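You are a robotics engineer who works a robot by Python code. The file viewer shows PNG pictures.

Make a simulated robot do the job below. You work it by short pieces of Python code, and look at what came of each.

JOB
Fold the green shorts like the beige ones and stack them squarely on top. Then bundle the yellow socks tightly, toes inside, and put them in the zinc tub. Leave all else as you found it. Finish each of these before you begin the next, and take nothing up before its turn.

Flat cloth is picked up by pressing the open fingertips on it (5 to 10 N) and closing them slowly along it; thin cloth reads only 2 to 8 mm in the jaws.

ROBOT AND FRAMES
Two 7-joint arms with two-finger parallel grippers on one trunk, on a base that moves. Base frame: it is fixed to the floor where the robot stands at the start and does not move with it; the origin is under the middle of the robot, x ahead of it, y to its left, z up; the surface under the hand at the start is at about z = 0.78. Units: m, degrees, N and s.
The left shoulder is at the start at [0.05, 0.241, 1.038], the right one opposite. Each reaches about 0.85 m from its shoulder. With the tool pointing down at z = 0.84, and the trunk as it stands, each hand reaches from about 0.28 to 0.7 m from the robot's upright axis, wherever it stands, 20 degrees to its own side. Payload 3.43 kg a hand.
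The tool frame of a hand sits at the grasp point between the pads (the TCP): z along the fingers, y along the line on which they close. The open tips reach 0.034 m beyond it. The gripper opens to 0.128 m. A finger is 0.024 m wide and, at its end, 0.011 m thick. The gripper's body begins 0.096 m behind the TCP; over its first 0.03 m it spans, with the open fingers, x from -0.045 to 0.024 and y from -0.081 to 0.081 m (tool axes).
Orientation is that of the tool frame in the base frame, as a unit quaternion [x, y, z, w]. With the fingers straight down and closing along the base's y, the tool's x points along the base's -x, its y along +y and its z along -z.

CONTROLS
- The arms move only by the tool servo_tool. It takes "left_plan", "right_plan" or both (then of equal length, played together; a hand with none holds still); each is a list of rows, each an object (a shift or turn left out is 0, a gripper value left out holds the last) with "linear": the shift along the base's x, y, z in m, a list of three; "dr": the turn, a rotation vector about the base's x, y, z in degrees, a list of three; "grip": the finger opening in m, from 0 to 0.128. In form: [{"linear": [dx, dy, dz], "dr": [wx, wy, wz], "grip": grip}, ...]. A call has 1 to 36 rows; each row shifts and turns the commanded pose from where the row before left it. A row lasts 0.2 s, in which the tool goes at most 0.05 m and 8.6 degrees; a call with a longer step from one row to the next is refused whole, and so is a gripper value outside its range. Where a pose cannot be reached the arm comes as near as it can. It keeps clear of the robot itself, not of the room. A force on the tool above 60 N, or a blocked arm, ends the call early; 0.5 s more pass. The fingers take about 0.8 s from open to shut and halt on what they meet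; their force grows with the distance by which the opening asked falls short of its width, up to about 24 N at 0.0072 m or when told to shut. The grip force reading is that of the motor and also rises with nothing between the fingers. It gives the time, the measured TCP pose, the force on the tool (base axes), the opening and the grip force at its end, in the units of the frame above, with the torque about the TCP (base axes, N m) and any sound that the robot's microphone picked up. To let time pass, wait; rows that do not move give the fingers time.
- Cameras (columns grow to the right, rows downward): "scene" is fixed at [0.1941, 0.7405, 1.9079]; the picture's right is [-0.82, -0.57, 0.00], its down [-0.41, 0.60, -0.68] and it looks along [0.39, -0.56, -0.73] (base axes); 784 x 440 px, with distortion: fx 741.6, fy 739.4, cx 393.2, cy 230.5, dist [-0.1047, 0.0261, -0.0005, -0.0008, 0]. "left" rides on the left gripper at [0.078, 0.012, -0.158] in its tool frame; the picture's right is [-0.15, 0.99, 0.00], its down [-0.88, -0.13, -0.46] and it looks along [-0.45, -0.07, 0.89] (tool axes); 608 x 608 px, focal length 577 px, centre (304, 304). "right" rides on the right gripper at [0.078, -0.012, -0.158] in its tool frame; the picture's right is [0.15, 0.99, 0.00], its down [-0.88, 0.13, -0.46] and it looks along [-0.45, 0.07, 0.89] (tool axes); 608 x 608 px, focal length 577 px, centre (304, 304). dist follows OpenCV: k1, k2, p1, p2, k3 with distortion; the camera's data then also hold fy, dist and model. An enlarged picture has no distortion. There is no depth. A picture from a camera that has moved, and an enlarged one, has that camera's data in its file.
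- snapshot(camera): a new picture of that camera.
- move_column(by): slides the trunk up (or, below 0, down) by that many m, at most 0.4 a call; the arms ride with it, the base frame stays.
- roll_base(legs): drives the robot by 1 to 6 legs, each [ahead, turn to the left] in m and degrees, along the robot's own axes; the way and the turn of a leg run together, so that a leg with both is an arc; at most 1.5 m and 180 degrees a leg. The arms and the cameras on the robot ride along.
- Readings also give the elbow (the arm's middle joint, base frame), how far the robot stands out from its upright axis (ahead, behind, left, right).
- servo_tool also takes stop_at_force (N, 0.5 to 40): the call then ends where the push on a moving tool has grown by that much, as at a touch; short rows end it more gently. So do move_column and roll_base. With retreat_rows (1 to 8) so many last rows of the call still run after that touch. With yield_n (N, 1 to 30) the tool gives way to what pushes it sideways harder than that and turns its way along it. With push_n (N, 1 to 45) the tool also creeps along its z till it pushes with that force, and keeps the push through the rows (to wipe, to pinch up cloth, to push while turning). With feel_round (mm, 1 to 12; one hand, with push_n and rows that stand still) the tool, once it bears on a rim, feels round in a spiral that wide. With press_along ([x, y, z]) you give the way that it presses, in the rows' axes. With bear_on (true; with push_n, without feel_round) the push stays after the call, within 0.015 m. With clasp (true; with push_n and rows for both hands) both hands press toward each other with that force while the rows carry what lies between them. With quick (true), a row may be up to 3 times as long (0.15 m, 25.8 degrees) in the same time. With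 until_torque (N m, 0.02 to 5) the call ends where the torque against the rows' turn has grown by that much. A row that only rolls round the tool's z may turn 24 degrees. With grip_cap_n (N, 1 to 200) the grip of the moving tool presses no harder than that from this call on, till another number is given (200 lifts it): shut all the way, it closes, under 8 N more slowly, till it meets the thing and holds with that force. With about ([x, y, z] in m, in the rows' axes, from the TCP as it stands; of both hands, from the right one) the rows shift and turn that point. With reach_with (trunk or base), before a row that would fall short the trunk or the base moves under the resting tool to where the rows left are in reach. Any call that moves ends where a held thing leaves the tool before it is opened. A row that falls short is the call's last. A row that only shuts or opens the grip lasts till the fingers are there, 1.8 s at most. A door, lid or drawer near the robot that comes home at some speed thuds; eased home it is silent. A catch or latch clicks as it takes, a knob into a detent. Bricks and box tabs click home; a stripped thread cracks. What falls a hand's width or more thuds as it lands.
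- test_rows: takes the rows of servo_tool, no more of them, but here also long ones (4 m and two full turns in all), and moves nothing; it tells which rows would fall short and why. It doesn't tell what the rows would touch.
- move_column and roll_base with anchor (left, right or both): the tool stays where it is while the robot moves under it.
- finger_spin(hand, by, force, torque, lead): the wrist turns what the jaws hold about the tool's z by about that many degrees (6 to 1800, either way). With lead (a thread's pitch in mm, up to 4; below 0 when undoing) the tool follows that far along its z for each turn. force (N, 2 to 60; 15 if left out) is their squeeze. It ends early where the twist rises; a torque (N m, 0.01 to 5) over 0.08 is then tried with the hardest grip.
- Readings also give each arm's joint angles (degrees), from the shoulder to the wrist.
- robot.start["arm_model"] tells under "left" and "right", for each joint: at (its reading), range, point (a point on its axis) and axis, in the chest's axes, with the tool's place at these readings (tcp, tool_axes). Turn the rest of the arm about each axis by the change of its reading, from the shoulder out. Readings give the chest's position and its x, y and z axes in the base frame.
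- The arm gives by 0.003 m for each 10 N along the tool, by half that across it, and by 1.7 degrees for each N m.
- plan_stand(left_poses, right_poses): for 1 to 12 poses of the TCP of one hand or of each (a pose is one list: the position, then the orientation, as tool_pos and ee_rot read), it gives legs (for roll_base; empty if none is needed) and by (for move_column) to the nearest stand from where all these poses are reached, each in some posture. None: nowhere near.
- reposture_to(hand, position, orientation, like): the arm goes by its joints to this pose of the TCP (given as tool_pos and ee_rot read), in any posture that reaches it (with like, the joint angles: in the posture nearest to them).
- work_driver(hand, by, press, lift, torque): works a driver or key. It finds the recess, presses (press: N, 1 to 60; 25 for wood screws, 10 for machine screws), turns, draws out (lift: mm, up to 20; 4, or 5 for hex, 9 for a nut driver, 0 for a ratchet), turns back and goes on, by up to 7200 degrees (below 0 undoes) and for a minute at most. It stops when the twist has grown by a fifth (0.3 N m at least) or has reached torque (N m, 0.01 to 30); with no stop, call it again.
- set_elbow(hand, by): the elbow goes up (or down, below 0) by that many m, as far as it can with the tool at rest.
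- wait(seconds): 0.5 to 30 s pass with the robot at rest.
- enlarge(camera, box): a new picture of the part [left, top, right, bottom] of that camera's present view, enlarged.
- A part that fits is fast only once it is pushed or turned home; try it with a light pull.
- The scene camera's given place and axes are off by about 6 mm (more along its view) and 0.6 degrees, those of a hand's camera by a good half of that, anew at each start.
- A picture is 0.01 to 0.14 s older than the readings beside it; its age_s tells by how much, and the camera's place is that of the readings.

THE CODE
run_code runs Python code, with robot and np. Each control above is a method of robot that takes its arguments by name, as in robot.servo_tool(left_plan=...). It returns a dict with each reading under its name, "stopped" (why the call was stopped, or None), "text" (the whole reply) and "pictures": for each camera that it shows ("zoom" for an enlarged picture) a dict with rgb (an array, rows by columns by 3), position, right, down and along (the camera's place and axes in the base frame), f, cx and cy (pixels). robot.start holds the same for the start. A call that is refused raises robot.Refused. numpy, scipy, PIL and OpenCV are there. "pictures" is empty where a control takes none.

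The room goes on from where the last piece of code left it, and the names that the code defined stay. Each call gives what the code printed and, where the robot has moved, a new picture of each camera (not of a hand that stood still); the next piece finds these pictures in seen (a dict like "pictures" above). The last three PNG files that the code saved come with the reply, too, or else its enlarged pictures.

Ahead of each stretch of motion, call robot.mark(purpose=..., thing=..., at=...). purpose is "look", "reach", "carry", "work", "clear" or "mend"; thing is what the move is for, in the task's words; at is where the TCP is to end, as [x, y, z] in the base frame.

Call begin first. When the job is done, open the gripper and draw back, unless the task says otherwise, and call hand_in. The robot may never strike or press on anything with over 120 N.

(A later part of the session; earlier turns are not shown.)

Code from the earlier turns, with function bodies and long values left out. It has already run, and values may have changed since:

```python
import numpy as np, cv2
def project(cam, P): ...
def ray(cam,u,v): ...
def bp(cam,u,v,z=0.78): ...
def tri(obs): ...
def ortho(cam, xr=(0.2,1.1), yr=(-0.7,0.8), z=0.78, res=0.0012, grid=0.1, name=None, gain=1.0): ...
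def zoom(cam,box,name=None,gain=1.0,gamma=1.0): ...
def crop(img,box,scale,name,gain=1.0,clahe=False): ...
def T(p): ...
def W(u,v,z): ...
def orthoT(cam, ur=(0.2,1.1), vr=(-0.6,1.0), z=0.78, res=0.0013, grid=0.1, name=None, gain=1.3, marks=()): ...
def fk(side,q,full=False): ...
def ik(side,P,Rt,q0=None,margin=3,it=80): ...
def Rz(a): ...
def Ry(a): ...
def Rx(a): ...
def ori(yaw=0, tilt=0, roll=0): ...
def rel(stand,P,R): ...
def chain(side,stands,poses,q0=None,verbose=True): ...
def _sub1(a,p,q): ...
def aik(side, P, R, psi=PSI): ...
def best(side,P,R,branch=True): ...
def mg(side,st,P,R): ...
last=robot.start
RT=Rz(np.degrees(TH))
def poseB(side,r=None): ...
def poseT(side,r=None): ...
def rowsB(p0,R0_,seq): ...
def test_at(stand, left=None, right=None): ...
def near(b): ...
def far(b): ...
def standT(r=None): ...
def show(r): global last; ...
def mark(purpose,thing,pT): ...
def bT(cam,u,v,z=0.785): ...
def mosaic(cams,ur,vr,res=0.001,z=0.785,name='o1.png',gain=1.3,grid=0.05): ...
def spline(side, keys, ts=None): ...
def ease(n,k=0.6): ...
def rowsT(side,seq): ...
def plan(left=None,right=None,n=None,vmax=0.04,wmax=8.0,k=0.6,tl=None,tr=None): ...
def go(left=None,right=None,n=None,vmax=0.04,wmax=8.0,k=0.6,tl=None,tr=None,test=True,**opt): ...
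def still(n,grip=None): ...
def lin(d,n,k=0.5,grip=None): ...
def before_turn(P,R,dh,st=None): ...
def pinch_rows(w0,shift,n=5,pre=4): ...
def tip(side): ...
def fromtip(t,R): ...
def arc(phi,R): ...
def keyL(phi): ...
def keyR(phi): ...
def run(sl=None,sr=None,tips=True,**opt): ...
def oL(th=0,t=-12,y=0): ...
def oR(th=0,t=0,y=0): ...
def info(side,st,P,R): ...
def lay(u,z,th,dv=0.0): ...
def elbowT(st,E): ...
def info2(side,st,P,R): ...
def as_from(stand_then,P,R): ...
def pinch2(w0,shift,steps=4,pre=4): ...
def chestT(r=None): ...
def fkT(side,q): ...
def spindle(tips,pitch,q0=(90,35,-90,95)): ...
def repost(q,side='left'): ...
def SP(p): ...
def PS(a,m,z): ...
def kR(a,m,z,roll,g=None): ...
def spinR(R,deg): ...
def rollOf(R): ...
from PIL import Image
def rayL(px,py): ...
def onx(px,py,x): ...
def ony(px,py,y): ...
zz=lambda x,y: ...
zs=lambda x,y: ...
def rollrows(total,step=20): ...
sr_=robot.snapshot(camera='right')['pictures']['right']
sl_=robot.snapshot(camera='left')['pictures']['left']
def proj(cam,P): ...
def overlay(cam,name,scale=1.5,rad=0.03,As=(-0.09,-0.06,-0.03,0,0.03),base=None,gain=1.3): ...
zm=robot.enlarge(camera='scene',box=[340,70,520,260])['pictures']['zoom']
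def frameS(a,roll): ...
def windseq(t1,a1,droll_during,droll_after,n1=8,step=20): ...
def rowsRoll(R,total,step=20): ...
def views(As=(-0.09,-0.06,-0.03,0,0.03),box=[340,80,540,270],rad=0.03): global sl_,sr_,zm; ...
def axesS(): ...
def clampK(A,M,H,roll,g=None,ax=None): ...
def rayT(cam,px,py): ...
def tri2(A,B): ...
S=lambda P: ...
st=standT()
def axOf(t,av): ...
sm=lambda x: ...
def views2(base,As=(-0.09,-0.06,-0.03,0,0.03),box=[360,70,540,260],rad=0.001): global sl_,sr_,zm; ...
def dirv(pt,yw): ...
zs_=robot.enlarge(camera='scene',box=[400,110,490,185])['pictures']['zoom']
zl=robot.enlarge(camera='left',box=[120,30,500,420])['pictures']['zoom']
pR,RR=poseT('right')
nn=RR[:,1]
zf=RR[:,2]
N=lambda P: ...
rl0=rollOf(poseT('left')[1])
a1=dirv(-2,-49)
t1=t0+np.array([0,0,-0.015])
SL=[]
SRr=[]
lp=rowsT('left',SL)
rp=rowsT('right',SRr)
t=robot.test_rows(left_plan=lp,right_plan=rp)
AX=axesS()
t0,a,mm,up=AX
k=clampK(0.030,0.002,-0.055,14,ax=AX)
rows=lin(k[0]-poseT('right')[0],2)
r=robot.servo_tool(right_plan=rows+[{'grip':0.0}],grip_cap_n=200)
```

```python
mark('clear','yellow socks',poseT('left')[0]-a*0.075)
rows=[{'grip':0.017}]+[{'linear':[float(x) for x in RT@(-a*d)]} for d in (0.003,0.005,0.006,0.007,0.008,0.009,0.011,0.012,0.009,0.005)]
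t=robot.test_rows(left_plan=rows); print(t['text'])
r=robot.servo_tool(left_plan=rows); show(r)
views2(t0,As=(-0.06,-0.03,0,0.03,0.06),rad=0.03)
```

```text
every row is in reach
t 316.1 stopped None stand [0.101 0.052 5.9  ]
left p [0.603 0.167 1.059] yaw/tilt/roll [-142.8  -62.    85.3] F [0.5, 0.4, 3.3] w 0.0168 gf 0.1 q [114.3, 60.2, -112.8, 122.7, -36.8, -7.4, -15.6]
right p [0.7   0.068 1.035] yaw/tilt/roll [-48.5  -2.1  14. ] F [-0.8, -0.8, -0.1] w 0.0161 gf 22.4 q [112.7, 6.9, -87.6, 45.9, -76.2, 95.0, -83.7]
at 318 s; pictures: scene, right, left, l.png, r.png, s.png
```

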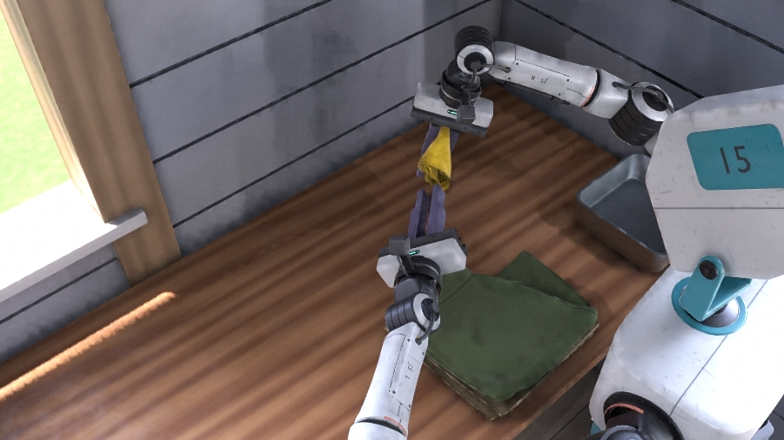

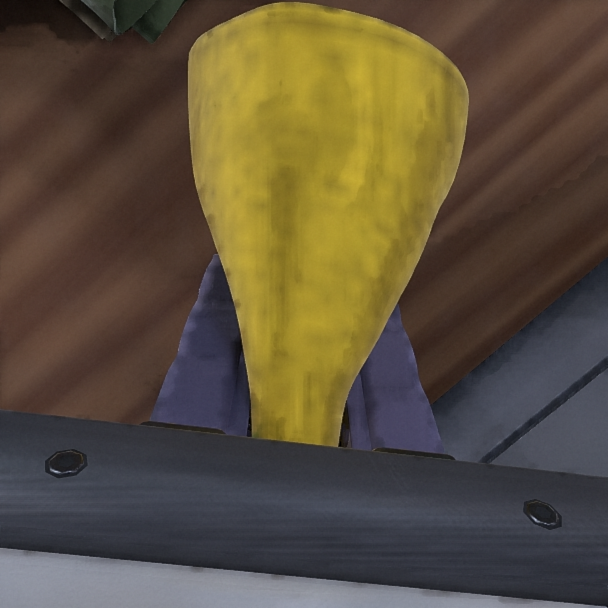

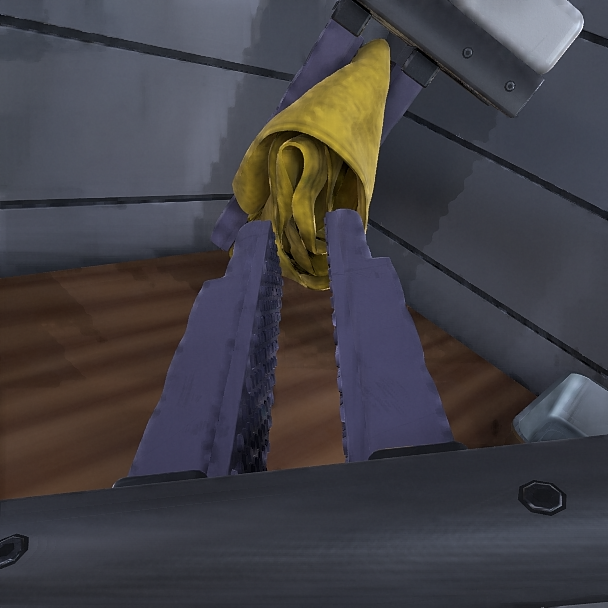

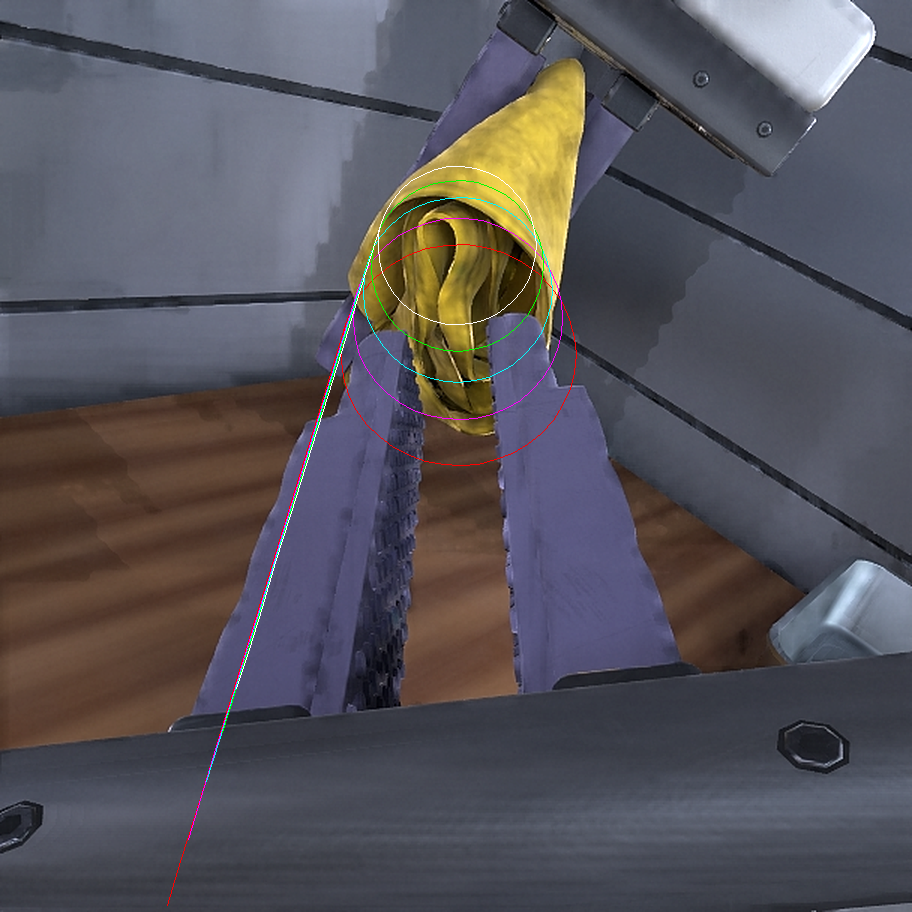

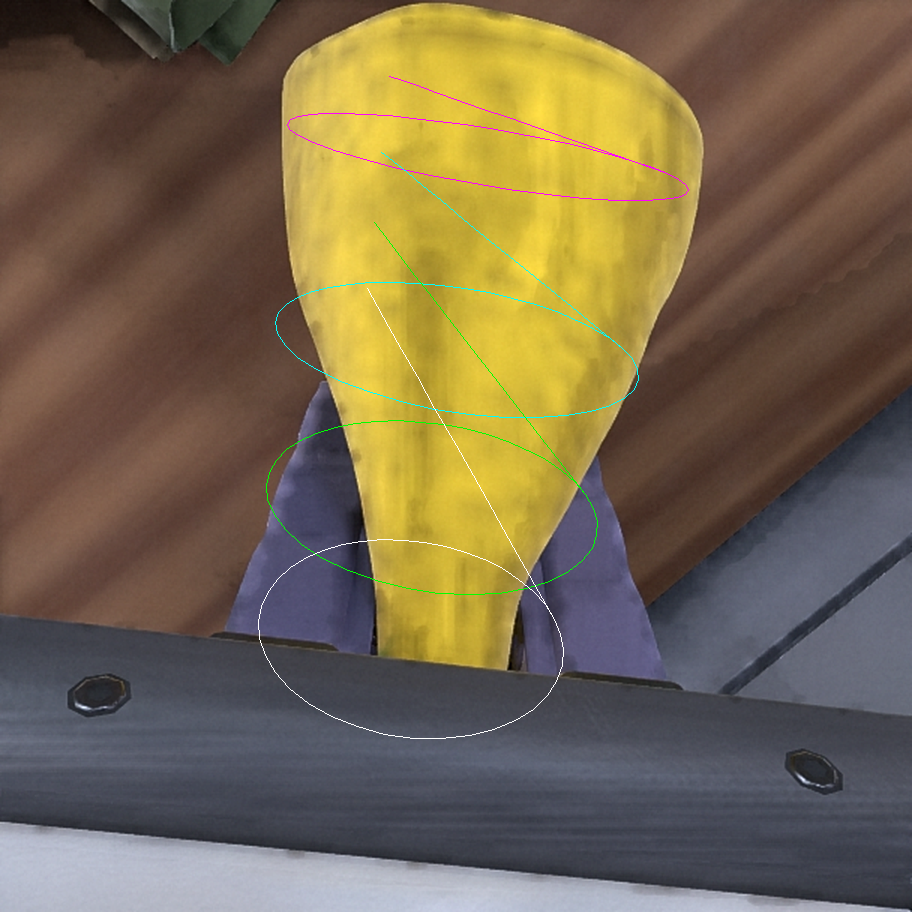

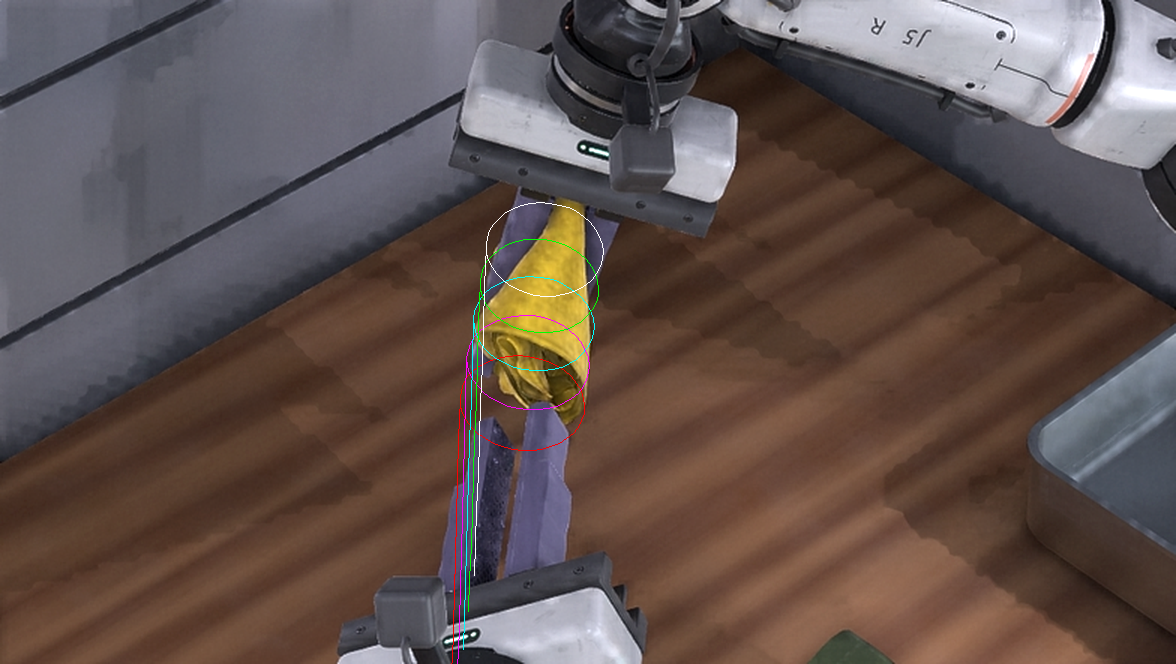

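```python
zt_=robot.enlarge(camera='scene',box=[560,140,700,285])['pictures']['zoom']
def onz(cam,px,py,z): o,d=rayT(cam,px,py); return o+d*(z-o[2])/d[2]
for n_,p_ in (('left rim inner far',(238,188)),('left rim inner near',(452,338)),('left rim outer far',(232,196)),('left rim outer near',(452,348)),('far rim inner l',(238,165)),('far rim inner r',(390,52))):
    print(n_,np.round(onz(zt_,*p_,0.845),3))
for n_,p_ in (('floor far-left',(272,212)),('floor far-right',(380,122)),('base far-left',(232,258)),('base near-left',(440,398))):
    print(n_,np.round(onz(zt_,*p_,0.783),3))
for p_ in ((712,218),(660,258),(720,205),(690,240)): print(p_,np.round(bT(robot.start['pictures']['scene'],*p_,0.845),3))
for s_ in ((0.0,0.042,6),(-0.05,0.036,6),(-0.1,0.031,6),(-0.14,0.027,6),(-0.1,0.04,0),(-0.1,0.06,-10),(-0.08,0.02,12)):
    out=[]
    for tp,o_ in (((0.475,-0.325,0.787),(0,10,-30)),((0.52,-0.325,0.79),(0,10,-30)),((0.47,-0.32,0.92),(-5,8,-20)),((0.50,-0.25,0.98),(0,10,-20)),((0.49,-0.15,0.99),(-25,3,0))):
        R_=ori(*o_); i=info2('right',np.array(s_,float),fromtip(np.array(tp),R_),R_); out.append('out' if i=='out' else (i[0],float(i[3])))
    print(s_,out)
```

```text
left rim inner far [ 0.559 -0.229  0.845]
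left rim inner near [ 0.382 -0.225  0.845]
left rim outer far [ 0.556 -0.219  0.845]
left rim outer near [ 0.377 -0.217  0.845]
far rim inner l [ 0.573 -0.246  0.845]
far rim inner r [ 0.576 -0.421  0.845]
floor far-left [ 0.56  -0.286  0.783]
floor far-right [ 0.566 -0.421  0.783]
base far-left [ 0.549 -0.229  0.783]
base near-left [ 0.378 -0.232  0.783]
(712, 218) [ 0.35  -0.396  0.845]
(660, 258) [ 0.358 -0.223  0.845]
(720, 205) [ 0.359 -0.442  0.845]
(690, 240) [ 0.346 -0.308  0.845]
(0.0, 0.042, 6) [(22, -0.439), (24, -0.421), (17, -0.443), (17, -0.393), (20, -0.367)]
(-0.05, 0.036, 6) [(24, -0.421), (25, -0.399), (18, -0.425), (19, -0.371), (20, -0.341)]
(-0.1, 0.031, 6) [(25, -0.398), (26, -0.369), (20, -0.4), (18, -0.341), (19, -0.304)]
(-0.14, 0.027, 6) [(26, -0.374), (26, -0.337), (21, -0.373), (18, -0.308), (15, -0.257)]
(-0.1, 0.04, 0) [(27, -0.382), (29, -0.348), (21, -0.381), (19, -0.32), (18, -0.277)]
(-0.1, 0.06, -10) [(28, -0.343), (18, -0.296), (16, -0.336), (10, -0.266), 'out']
(-0.08, 0.02, 12) [(23, -0.422), (25, -0.398), (17, -0.426), (15, -0.37), (19, -0.34)]
at 321 s; pictures: 426_zoom.png
```

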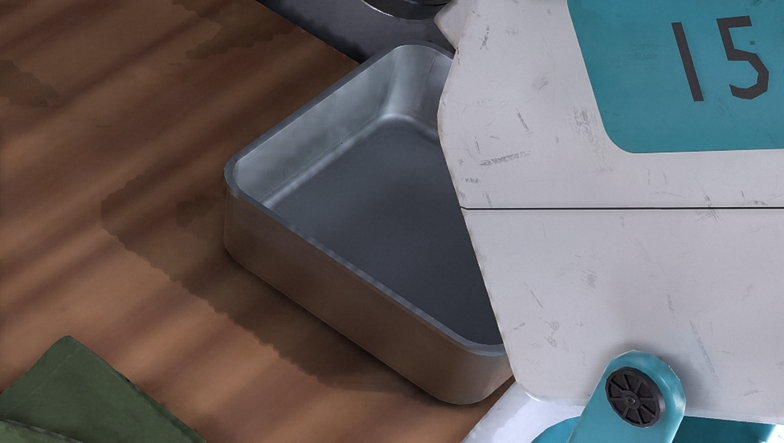

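```python
mark('carry','yellow socks',np.array([0.475,-0.31,0.815]))
r=robot.roll_base(legs=[[-0.20,-11]]); show(r)
print(r['text'][-500:])
st=standT(); print(st,tip('right'),tip('left'),T(np.array(last['right_elbow'])))
```

```text
t 323.0 stopped None stand [-0.096  0.054 -6.1  ]
left p [0.419 0.064 1.059] yaw/tilt/roll [-154.5  -62.    85.4] F [2.3, -0.1, 3.5] w 0.0168 gf 0.1 q [114.1, 60.2, -112.7, 122.7, -36.8, -7.4, -15.6]
right p [ 0.494 -0.052  1.035] yaw/tilt/roll [-60.1  -2.   14.2] F [0.2, -1.1, -0.6] w 0.0161 gf 21.7 q [112.7, 7.2, -87.6, 46.6, -76.2, 94.8, -83.4]
_rot: [0.603, 0.788, 0.109, 0.061]
right_force: [0.2, -1.1, -0.6]
right_wrist_torque: [0.1, -0.09, 0.05]
right_width: 0.0161
right_finger_force: 21.7
right_joint angles: [112.7, 7.2, -87.6, 46.6, -76.2, 94.8, -83.4]
right_elbow: [0.142, -0.284, 1.161]
trunk travel left (down, up): [-0.212, 0.189]
robot x, y, heading: [-0.0798, 0.0759, -20.6]
stands out: [0.65, 0.28, 0.57, 0.32]
chest position: [-0.0813, 0.0776, 1.041]
chest axes: [[0.9371, -0.349, 0.0], [0.349, 0.9371, 0.0], [-0.0001, 0.0, 1.0]]
[-0.096  0.054 -6.1  ] [ 0.5   -0.048  1.004] [0.435 0.036 1.058] [ 0.209 -0.239  1.161]
at 323 s; pictures: scene, right, left
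```

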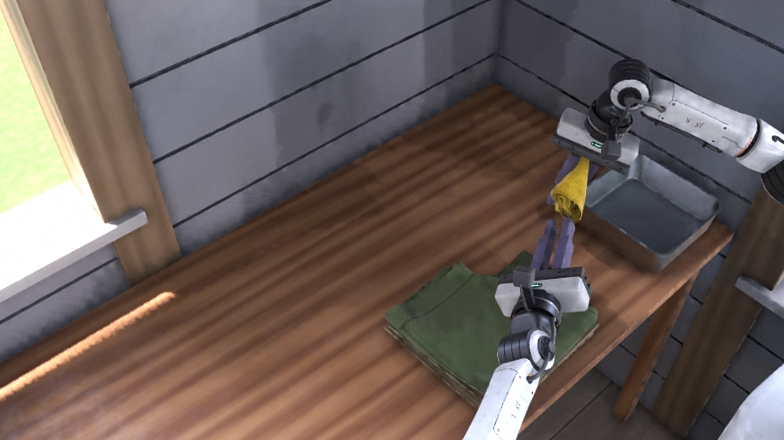

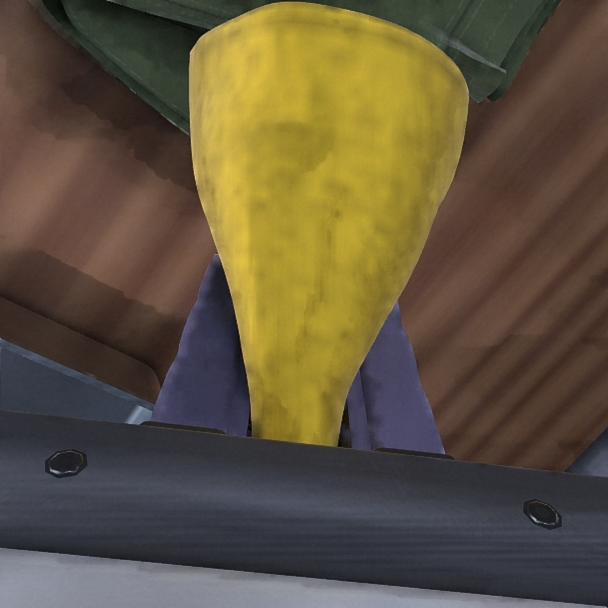

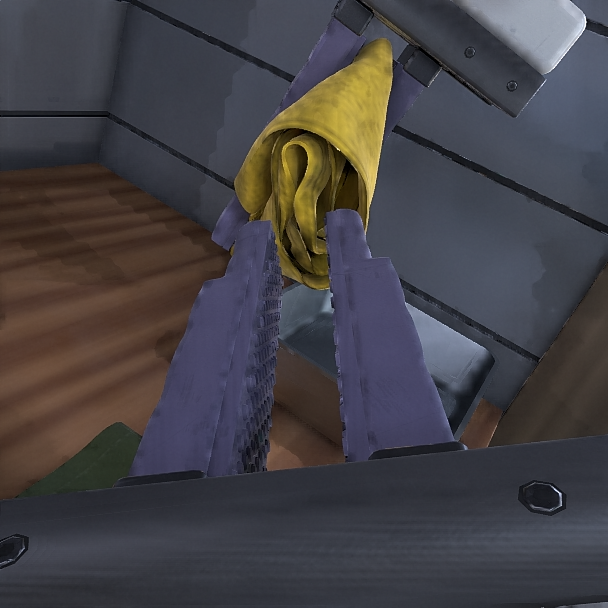

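```python
def kt(tp,o_,g=None): R_=ori(*o_); return (np.array(tp)-0.034*R_[:,2],R_,g)
kf=kt((0.475,-0.328,0.786),(0,10,-28))
for c in ((0.024,0.081,-0.096),(-0.045,0.081,-0.096),(0.024,0.081,-0.126),(0.078,-0.012,-0.158),(0.012,0.055,-0.08),(0.012,0.04,0.034),(0.012,-0.04,0.034),(0.012,0.02,0.034),(0.012,-0.02,0.034)):
    print(c,np.round(kf[0]+kf[1]@np.array(c),3))
keys=[kt((0.492,-0.18,0.985),(-38,4,4)),kt((0.48,-0.31,0.915),(-8,8,-18)),kt((0.475,-0.338,0.825),(0,10,-27))]
f=spline('right',keys,None)
inf=[info2('right',st,*f(x)[:2]) for x in np.linspace(0,1,9)]; print([i if i=='out' else (i[0],float(i[3])) for i in inf],info2('right',st,*kf[:2]))
kwp=plan(right=keys,vmax=0.035,wmax=7); rp=kwp['right_plan']
for x in rp: x.pop('grip',None)
lp=[{'linear':[0,0,0]} for _ in rp]; lp[3]['grip']=0.09
t=robot.test_rows(left_plan=lp,right_plan=rp); print(t['text'],len(rp))
```

```text
(0.024, 0.081, -0.096) [ 0.438 -0.195  0.857]
(-0.045, 0.081, -0.096) [ 0.506 -0.195  0.869]
(0.024, 0.081, -0.126) [ 0.433 -0.181  0.884]
(0.078, -0.012, -0.158) [ 0.368 -0.248  0.945]
(0.012, 0.055, -0.08) [ 0.45  -0.226  0.858]
(0.012, 0.04, 0.034) [ 0.466 -0.293  0.765]
(0.012, -0.04, 0.034) [ 0.46  -0.363  0.802]
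(0.012, 0.02, 0.034) [ 0.465 -0.31   0.775]
(0.012, -0.02, 0.034) [ 0.462 -0.346  0.793]
[(25, -0.239), (24, -0.26), (21, -0.277), (19, -0.289), (19, -0.304), (21, -0.322), (22, -0.341), (23, -0.36), (27, -0.375)] (29, array([ 100.,   26., -113.,   68., -103.,   86., -141.]), array([ 0.19, -0.36,  1.09]), np.float64(-0.368))
every row is in reach 15
at 324 s; pictures: scene
```

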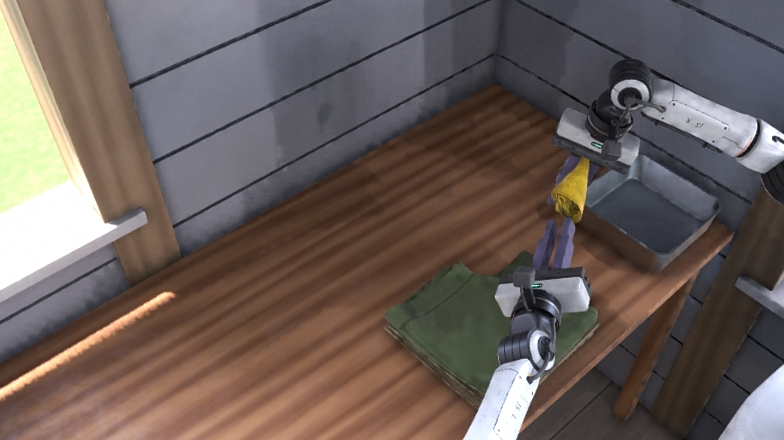

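```python
kf=kt((0.50,-0.328,0.803),(0,22,-28))
for c in ((0.024,0.081,-0.096),(-0.045,0.081,-0.096),(0.024,0.081,-0.126),(0.024,0.04,-0.096),(0.078,-0.012,-0.158),(0.012,0.019,0.034),(0.012,0.036,0.034),(0.075,0,-0.021),(0.075,-0.022,0.016),(0.075,0.025,-0.055),(0.0,0,-0.09)):
    print(c,np.round(kf[0]+kf[1]@np.array(c),3))
keys=[kt((0.50,-0.18,0.985),(-38,7,4)),kt((0.505,-0.305,0.915),(-8,16,-18)),kt((0.50,-0.335,0.832),(0,21,-27))]
f=spline('right',keys,None)
inf=[info2('right',st,*f(x)[:2]) for x in np.linspace(0,1,9)]; print([i if i=='out' else (i[0],float(i[3])) for i in inf],info2('right',st,*kf[:2]))
kwp=plan(right=keys,vmax=0.035,wmax=7); rp=kwp['right_plan']
for x in rp: x.pop('grip',None)
lp=[{'linear':[0,0,0]} for _ in rp]; lp[3]['grip']=0.09
t=robot.test_rows(left_plan=lp,right_plan=rp); print(t['text'],len(rp))
if t['text'].startswith('every row') and all(i!='out' and i[3]>-0.385 for i in inf):
    mark('carry','yellow socks',kf[0])
    r=robot.servo_tool(left_plan=lp,right_plan=rp); show(r); print(T(np.array(last['right_elbow'])),tip('right'))
    zoom('scene',[560,110,740,285],'s.png',gain=1.3)
```

```text
(0.024, 0.081, -0.096) [ 0.449 -0.195  0.865]
(-0.045, 0.081, -0.096) [ 0.513 -0.195  0.891]
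(0.024, 0.081, -0.126) [ 0.439 -0.181  0.89 ]
(0.024, 0.04, -0.096) [ 0.442 -0.232  0.883]
(0.078, -0.012, -0.158) [ 0.362 -0.248  0.936]
(0.012, 0.019, 0.034) [ 0.492 -0.311  0.79 ]
(0.012, 0.036, 0.034) [ 0.495 -0.296  0.783]
(0.075, 0, -0.021) [ 0.412 -0.302  0.82 ]
(0.075, -0.022, 0.016) [ 0.421 -0.339  0.799]
(0.075, 0.025, -0.055) [ 0.405 -0.264  0.837]
(0.0, 0, -0.09) [ 0.459 -0.27   0.905]
[(25, -0.239), (24, -0.258), (23, -0.275), (22, -0.289), (23, -0.306), (25, -0.326), (27, -0.345), (29, -0.367), (33, -0.387)] (33, array([ 102.,   30., -113.,   76., -111.,   79., -131.]), array([ 0.17, -0.37,  1.09]), np.float64(-0.384))
every row is in reach 14
at 324 s; pictures: scene
```

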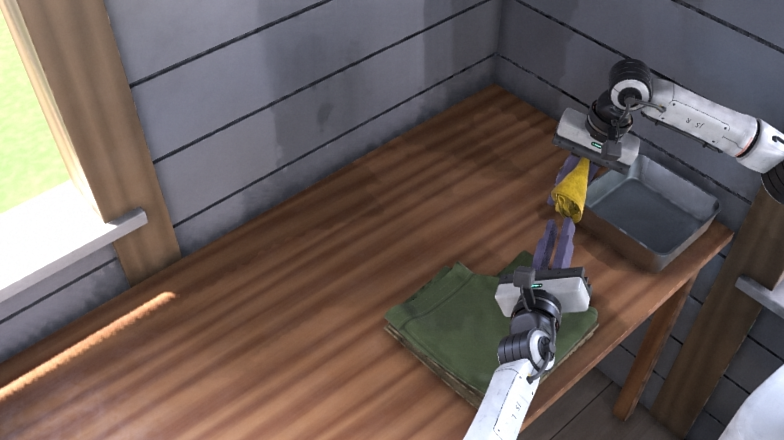

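```python
for tp,o_ in (((0.50,-0.328,0.803),(0,14,-28)),((0.515,-0.328,0.803),(0,14,-28)),((0.515,-0.328,0.803),(0,16,-32)),((0.515,-0.335,0.803),(0,16,-35)),((0.515,-0.328,0.803),(-10,14,-30)),((0.515,-0.328,0.803),(10,16,-30))):
    k=kt(tp,o_); print(tp,o_,info2('right',st,*k[:2]),np.round(k[0]+k[1]@np.array((0.024,0.081,-0.096)),3),np.round(k[0]+k[1]@np.array((0.024,0.045,-0.096)),3),np.round(k[0]+k[1]@np.array((0.075,-0.022,0.016)),3))
sc=robot.snapshot(camera='scene')['pictures']['scene']
def onv(cam,px,py,v): o,d=rayT(cam,px,py); return o+d*(v-o[1])/d[1]
zw=robot.enlarge(camera='scene',box=[600,160,784,440])['pictures']['zoom']; Image.fromarray(np.clip(zw['rgb']*1.6,0,255).astype(np.uint8)).save('s.png')
sl_=robot.snapshot(camera='left')['pictures']['left']; Image.fromarray(np.clip(sl_['rgb']*1.8,0,255).astype(np.uint8)).save('l.png')
for p_ in ((608,235),(500,420)): print('frame edge from left cam',[np.round(onv(sl_,*p_,v),3) for v in (-0.465,-0.44)])
```

```text
(0.5, -0.328, 0.803) (0, 14, -28) (31, array([ 101.,   25., -112.,   65., -104.,   84., -141.]), array([ 0.19, -0.35,  1.09]), np.float64(-0.362)) [ 0.458 -0.195  0.872] [ 0.454 -0.227  0.888] [ 0.421 -0.339  0.81 ]
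(0.515, -0.328, 0.803) (0, 14, -28) (28, array([ 103.,   22., -117.,   60., -100.,   80., -143.]), array([ 0.2 , -0.33,  1.1 ]), np.float64(-0.349)) [ 0.473 -0.195  0.872] [ 0.469 -0.227  0.888] [ 0.436 -0.339  0.81 ]
(0.515, -0.328, 0.803) (0, 16, -32) (30, array([  99.,   22., -112.,   62., -109.,   84., -139.]), array([ 0.2 , -0.34,  1.08]), np.float64(-0.345)) [ 0.473 -0.19   0.861] [ 0.468 -0.221  0.879] [ 0.435 -0.337  0.808]
(0.515, -0.335, 0.803) (0, 16, -35) (30, array([ 101.,   20., -117.,   61., -107.,   84., -138.]), array([ 0.2 , -0.33,  1.09]), np.float64(-0.341)) [ 0.475 -0.194  0.854] [ 0.47  -0.224  0.874] [ 0.435 -0.343  0.809]
(0.515, -0.328, 0.803) (-10, 14, -30) (28, array([ 100.,   15., -116.,   50., -100.,   87., -138.]), array([ 0.21, -0.3 ,  1.09]), np.float64(-0.317)) [ 0.498 -0.188  0.867] [ 0.489 -0.218  0.885] [ 0.435 -0.324  0.811]
(0.515, -0.328, 0.803) (10, 16, -30) (27, array([ 104.,   27., -118.,   70., -105.,   75., -145.]), array([ 0.18, -0.36,  1.11]), np.float64(-0.374)) [ 0.449 -0.202  0.866] [ 0.45  -0.234  0.883] [ 0.439 -0.352  0.808]
frame edge from left cam [array([ 0.324, -0.465,  1.027]), array([ 0.325, -0.44 ,  1.031])]
frame edge from left cam [array([ 0.31 , -0.465,  0.77 ]), array([ 0.312, -0.44 ,  0.784])]
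at 324 s; pictures: s.png, l.png
```

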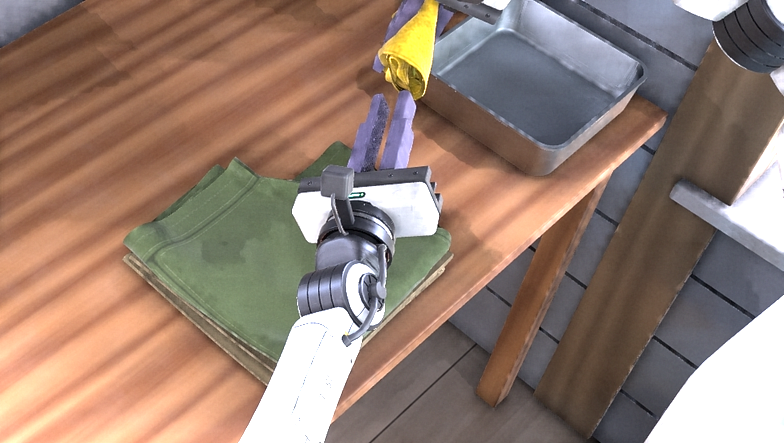

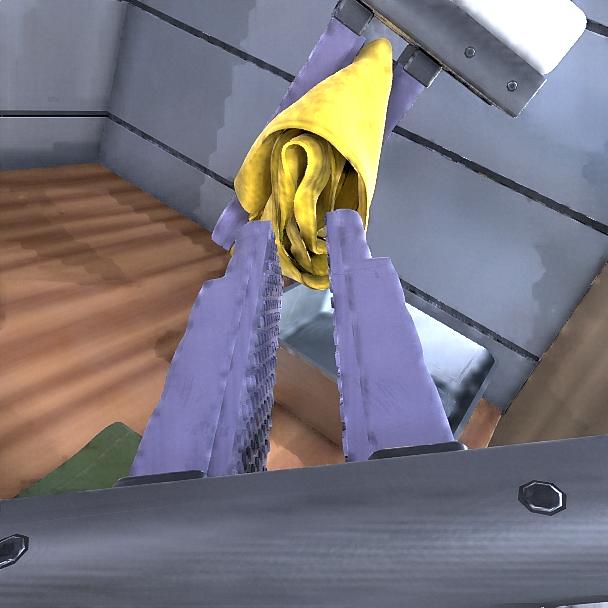

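```python
kf=kt((0.502,-0.330,0.802),(-7,20,-30))
keys=[kt((0.50,-0.18,0.985),(-40,6,4)),kt((0.505,-0.305,0.915),(-14,14,-19)),kt((0.502,-0.338,0.832),(-7,19,-29))]
f=spline('right',keys,None)
inf=[info2('right',st,*f(x)[:2]) for x in np.linspace(0,1,9)]; print([i if i=='out' else (i[0],float(i[3])) for i in inf],info2('right',st,*kf[:2]))
kwp=plan(right=keys,vmax=0.035,wmax=7); rp=kwp['right_plan']
for x in rp: x.pop('grip',None)
lp=[{'linear':[0,0,0]} for _ in rp]; lp[3]['grip']=0.09
t=robot.test_rows(left_plan=lp,right_plan=rp); print(t['text'],len(rp))
if t['text'].startswith('every row') and all(i!='out' and i[3]>-0.37 for i in inf):
    mark('carry','yellow socks',kf[0])
    r=robot.servo_tool(left_plan=lp,right_plan=rp); show(r); print(T(np.array(last['right_elbow'])),tip('right'))
    zoom('scene',[560,110,740,285],'s.png',gain=1.3)
```

```text
[(25, -0.239), (24, -0.258), (22, -0.273), (20, -0.284), (21, -0.295), (22, -0.309), (24, -0.325), (26, -0.345), (29, -0.361)] (29, array([ 100.,   24., -112.,   66., -109.,   85., -129.]), array([ 0.19, -0.35,  1.09]), np.float64(-0.356))
every row is in reach 14
t 327.6 stopped None stand [-0.097  0.053 -6.1  ]
left p [0.419 0.064 1.059] yaw/tilt/roll [-154.5  -62.    85.4] F [2.1, 0.8, 3.2] w 0.0898 gf 0.0 q [114.1, 60.3, -112.6, 122.7, -36.9, -7.3, -15.6]
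right p [ 0.494 -0.32   0.86 ] yaw/tilt/roll [ -7.1  19.2 -29. ] F [0.1, 0.2, 2.2] w 0.0156 gf 21.2 q [103.1, 28.9, -109.9, 72.7, -108.4, 88.6, -130.1]
[ 0.186 -0.352  1.098] [ 0.501 -0.337  0.834]
at 328 s; pictures: scene, right, left, s.png
```

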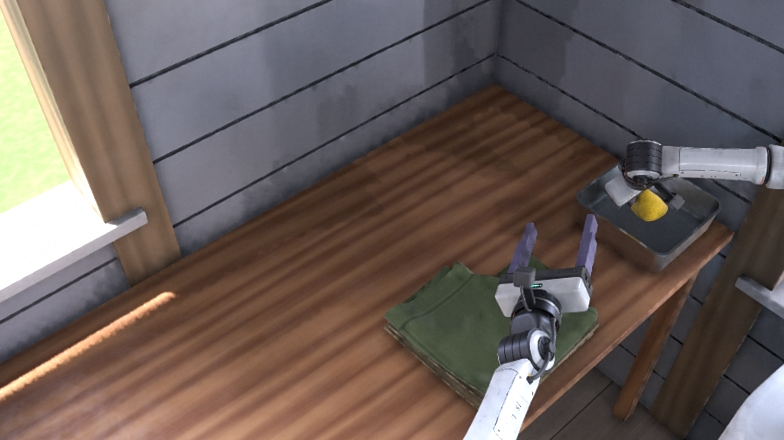

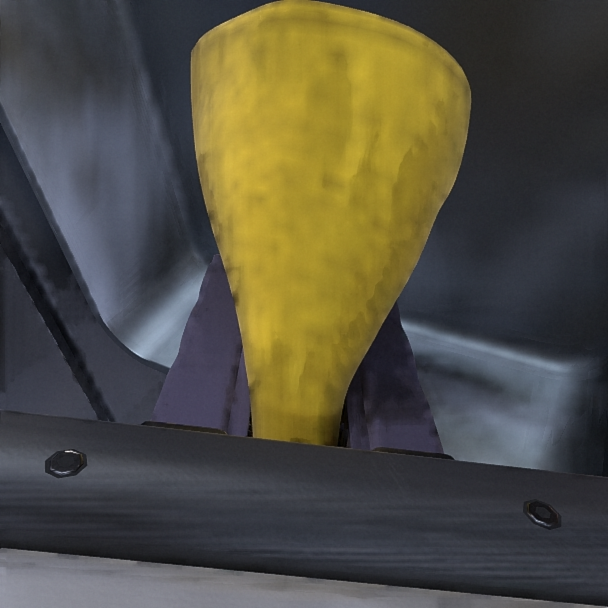

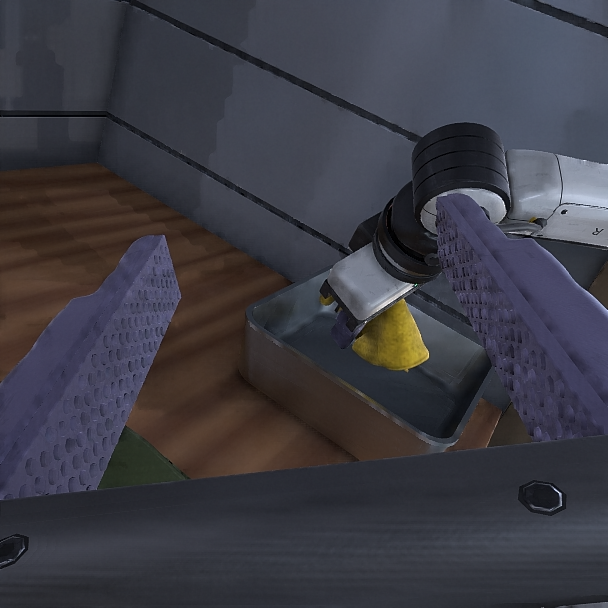

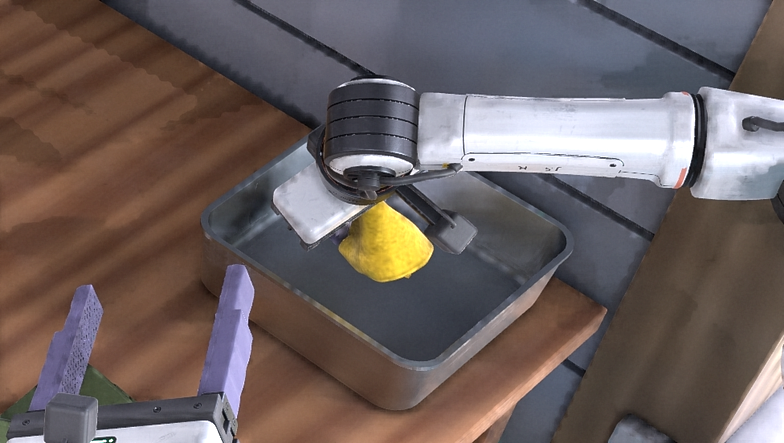

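```python
zl=robot.enlarge(camera='left',box=[290,250,470,430])['pictures']['zoom']; Image.fromarray(np.clip(zl['rgb']*2.0,0,255).astype(np.uint8)).save('l.png')
zs_=robot.enlarge(camera='scene',box=[610,170,690,240])['pictures']['zoom']; Image.fromarray(np.clip(zs_['rgb']*1.4,0,255).astype(np.uint8)).save('s.png')
sr_=robot.snapshot(camera='right')['pictures']['right']
print('far floor edge from right cam',[np.round(onz(sr_,*p_,z_),3) for p_ in ((410,322),(560,360)) for z_ in (0.783,0.79)])
print('right rim inner',[np.round(onz(sr_,*p_,0.845),3) for p_ in ((0,105),(100,315),(165,368))])
```

```text
far floor edge from right cam [array([ 0.57 , -0.317,  0.783]), array([ 0.563, -0.314,  0.79 ]), array([ 0.568, -0.251,  0.783]), array([ 0.562, -0.25 ,  0.79 ])]
right rim inner [array([ 0.453, -0.46 ,  0.845]), array([ 0.562, -0.459,  0.845]), array([ 0.586, -0.424,  0.845])]
at 330 s; pictures: l.png, s.png
```

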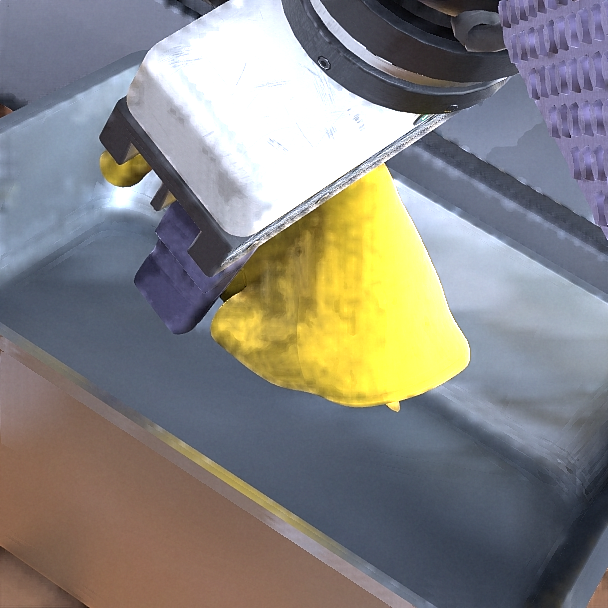

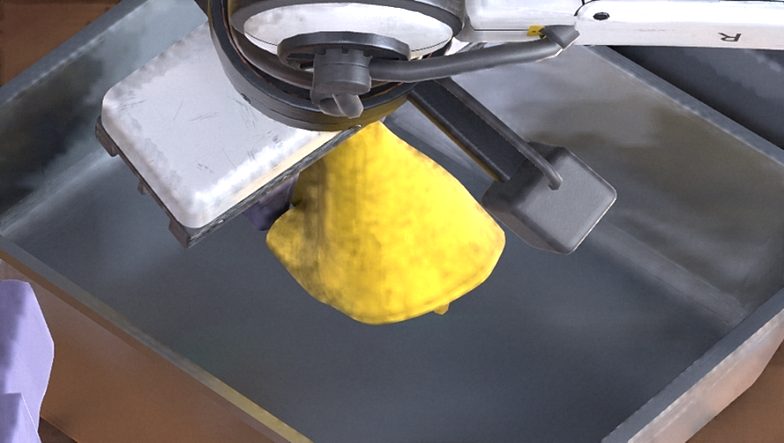

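```python
pR,RR=poseT('right'); TL=lambda P:np.round(RR.T@(P-pR),3)
o,d=rayT(zl,103,165)
for y_ in (0.02,0.01,0,-0.01,-0.02):
    s=((pR+RR[:,1]*y_-o)@RR[:,1])/(d@RR[:,1]); print('far bit',TL(o+s*d),np.round(o+s*d,3))
for n_,A_,B_ in (('cuff near corner',(zl,212,330),(zs_,268,238)),('nub',(zl,395,410),(zs_,441,314)),('near end',(zl,469,355),(zs_,505,235)),('cuff line',(zl,305,390),(zs_,335,308)),('finger tip',(zl,180,333),(zs_,262,229))):
    P,e=tri2(A_,B_); print(n_,TL(P),np.round(P,3),round(e,4))
```

```text
far bit [-0.041  0.02  -0.006] [ 0.536 -0.305  0.869]
far bit [-0.046  0.01   0.014] [ 0.543 -0.324  0.859]
far bit [-0.051 -0.     0.033] [ 0.549 -0.343  0.849]
far bit [-0.056 -0.01   0.053] [ 0.555 -0.363  0.839]
far bit [-0.061 -0.02   0.073] [ 0.562 -0.382  0.829]
cuff near corner [ 0.022  0.026 -0.008] [ 0.479 -0.291  0.847] 0.0015
nub [ 0.074  0.001 -0.018] [ 0.42  -0.301  0.851] 0.002
near end [ 0.07  -0.027 -0.027] [ 0.415 -0.321  0.872] 0.0069
cuff line [ 0.055  0.028 -0.034] [ 0.442 -0.272  0.857] 0.0027
finger tip [0.013 0.02  0.024] [ 0.492 -0.314  0.827] 0.0026
at 330 s; pictures: none, as the robot has not moved
```

```python
kf=kt((0.487,-0.335,0.801),(-13,23,-32))
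print(info2('right',st,*kf[:2]))
for c in ((0.024,0.081,-0.096),(0.024,0.05,-0.096),(0.078,-0.012,-0.158),(0.012,0.019,0.034),(0.075,-0.022,0.016),(0.075,0.025,-0.055),(0.0,0,-0.09),(-0.048,0.005,0.02)):
    print(c,np.round(kf[0]+kf[1]@np.array(c),3))
i=info2('right',st,*kf[:2])
if i[3]>-0.372:
    mark('carry','yellow socks',kf[0])
    r=go(right=[kf],vmax=0.009,wmax=3,stop_at_force=6); print(T(np.array(last['right_elbow'])),tip('right'))
    zoom('scene',[590,150,720,265],'s.png',gain=1.3)
    zoom('left',[270,250,490,470],'l.png',gain=2.0)
```

```text
(28, array([ 102.,   22., -117.,   69., -108.,   87., -119.]), array([ 0.19, -0.34,  1.1 ]), np.float64(-0.355))
(0.024, 0.081, -0.096) [ 0.471 -0.19   0.854]
(0.024, 0.05, -0.096) [ 0.459 -0.214  0.869]
(0.078, -0.012, -0.158) [ 0.373 -0.215  0.926]
(0.012, 0.019, 0.034) [ 0.484 -0.318  0.787]
(0.075, -0.022, 0.016) [ 0.407 -0.326  0.796]
(0.075, 0.025, -0.055) [ 0.411 -0.247  0.829]
(0.0, 0, -0.09) [ 0.462 -0.262  0.898]
(-0.048, 0.005, 0.02) [ 0.529 -0.333  0.828]
rows 6
t 332.4 stopped None stand [-0.097  0.053 -6.1  ]
left p [0.419 0.064 1.059] yaw/tilt/roll [-154.3  -62.    85.6] F [2.1, 0.6, 2.9] w 0.0898 gf 0.1 q [114.1, 60.3, -112.6, 122.7, -36.9, -7.3, -15.6]
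right p [ 0.48  -0.316  0.827] yaw/tilt/roll [-13.   22.9 -31.6] F [1.2, 0.2, 0.7] w 0.0156 gf 21.7 q [100.1, 27.4, -112.3, 75.7, -112.3, 90.2, -116.9]
[ 0.192 -0.345  1.083] [ 0.486 -0.334  0.802]
at 333 s; pictures: scene, right, s.png, l.png
```

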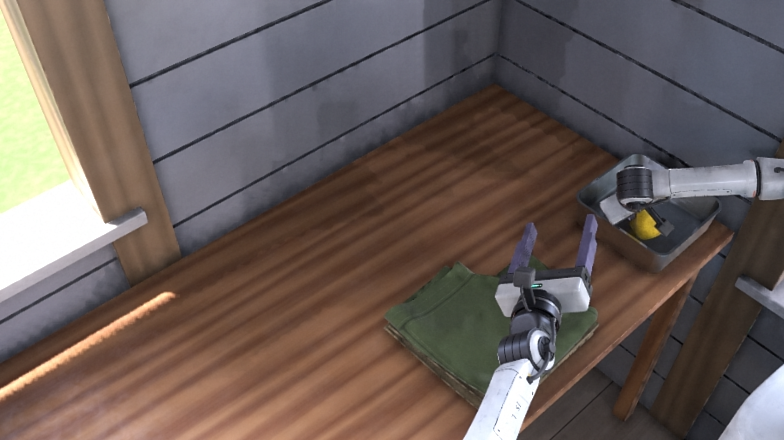

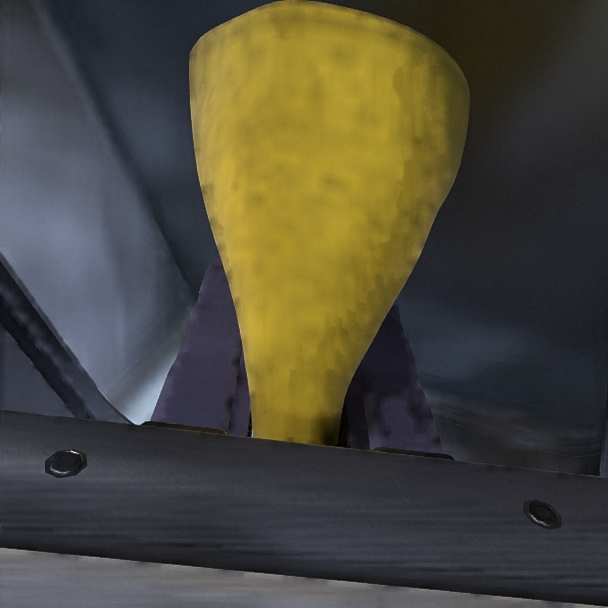

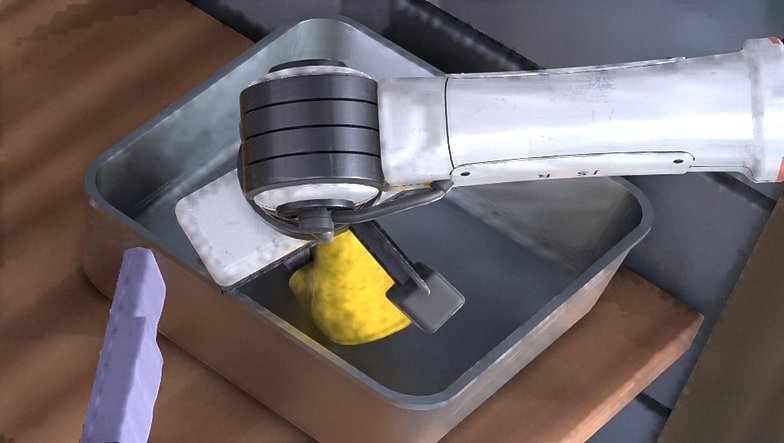

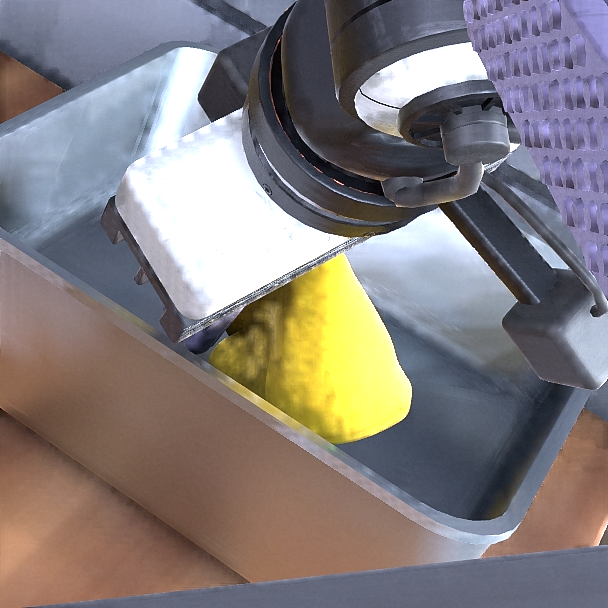

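```python
pR,RR=poseT('right')
mark('clear','yellow socks',pR-RR[:,0]*0.055)
rows=lin(np.array([0,0,0.004]),1); rows[0]['grip']=0.026
r=robot.servo_tool(right_plan=rows+[{'grip':0.04}]); show(r)
zoom('scene',[590,150,720,265],'s.png',gain=1.3)
zoom('left',[270,250,490,470],'l.png',gain=2.0)
```

```text
t 334.2 stopped None stand [-0.097  0.053 -6.1  ]
left p [0.419 0.064 1.059] yaw/tilt/roll [-154.5  -62.    85.4] F [2.0, 0.5, 3.0] w 0.0898 gf 0.1 q [114.1, 60.3, -112.6, 122.7, -36.9, -7.3, -15.6]
right p [ 0.48  -0.315  0.832] yaw/tilt/roll [-13.1  22.8 -31.7] F [0.7, 1.9, 0.3] w 0.0396 gf 0.0 q [100.5, 27.3, -112.2, 75.5, -112.0, 90.6, -117.4]
at 335 s; pictures: scene, right, s.png, l.png
```

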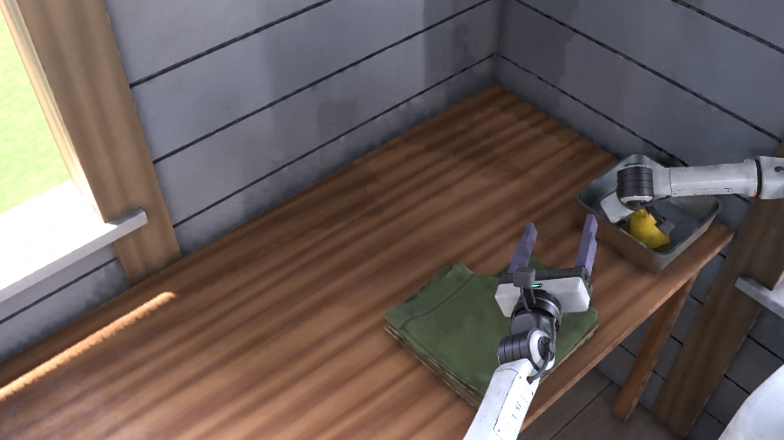

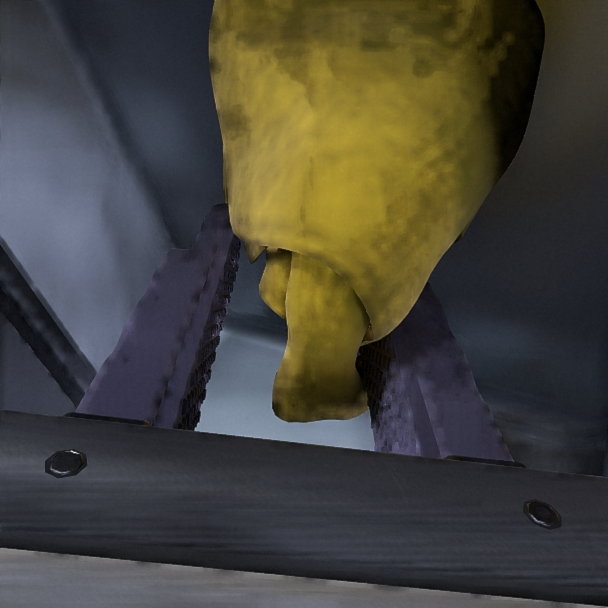

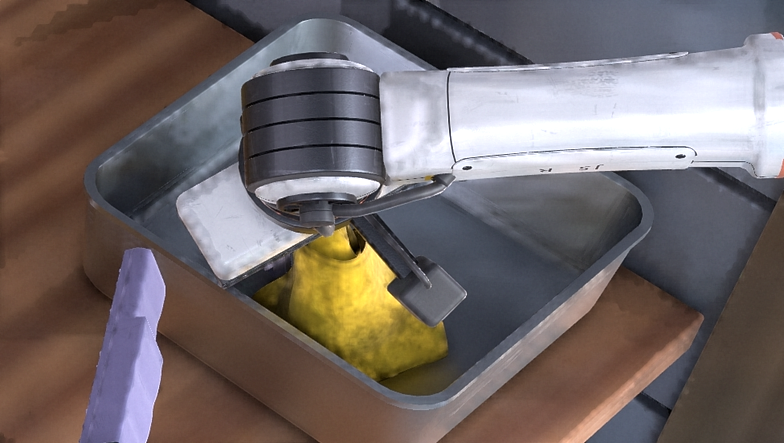

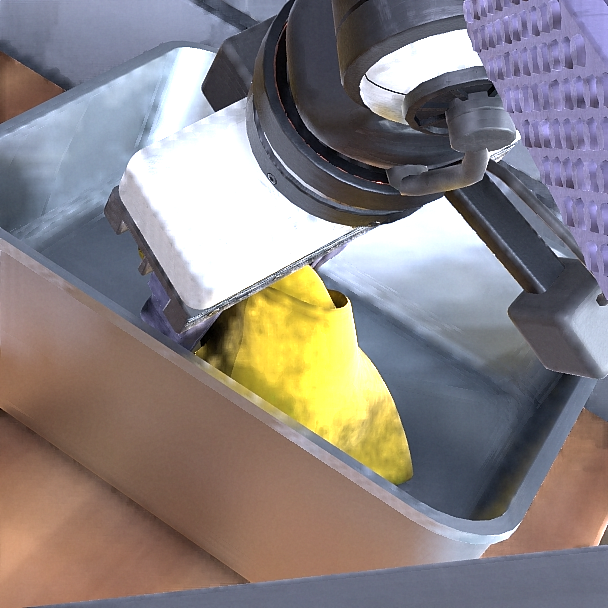

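```python
pR,RR=poseT('right')
zl=robot.enlarge(camera='left',box=[300,300,460,460])['pictures']['zoom']; Image.fromarray(np.clip(zl['rgb']*2.2,0,255).astype(np.uint8)).save('l.png')
zs_=robot.enlarge(camera='scene',box=[610,190,690,260])['pictures']['zoom']; Image.fromarray(np.clip(zs_['rgb']*1.6,0,255).astype(np.uint8)).save('s.png')
sr_=robot.snapshot(camera='right')['pictures']['right']; Image.fromarray(np.clip(np.array(Image.fromarray(sr_['rgb']).resize((912,912),Image.LANCZOS))*2.0,0,255).astype(np.uint8)).save('r.png')
```

```text
at 335 s; pictures: l.png, s.png, r.png
```

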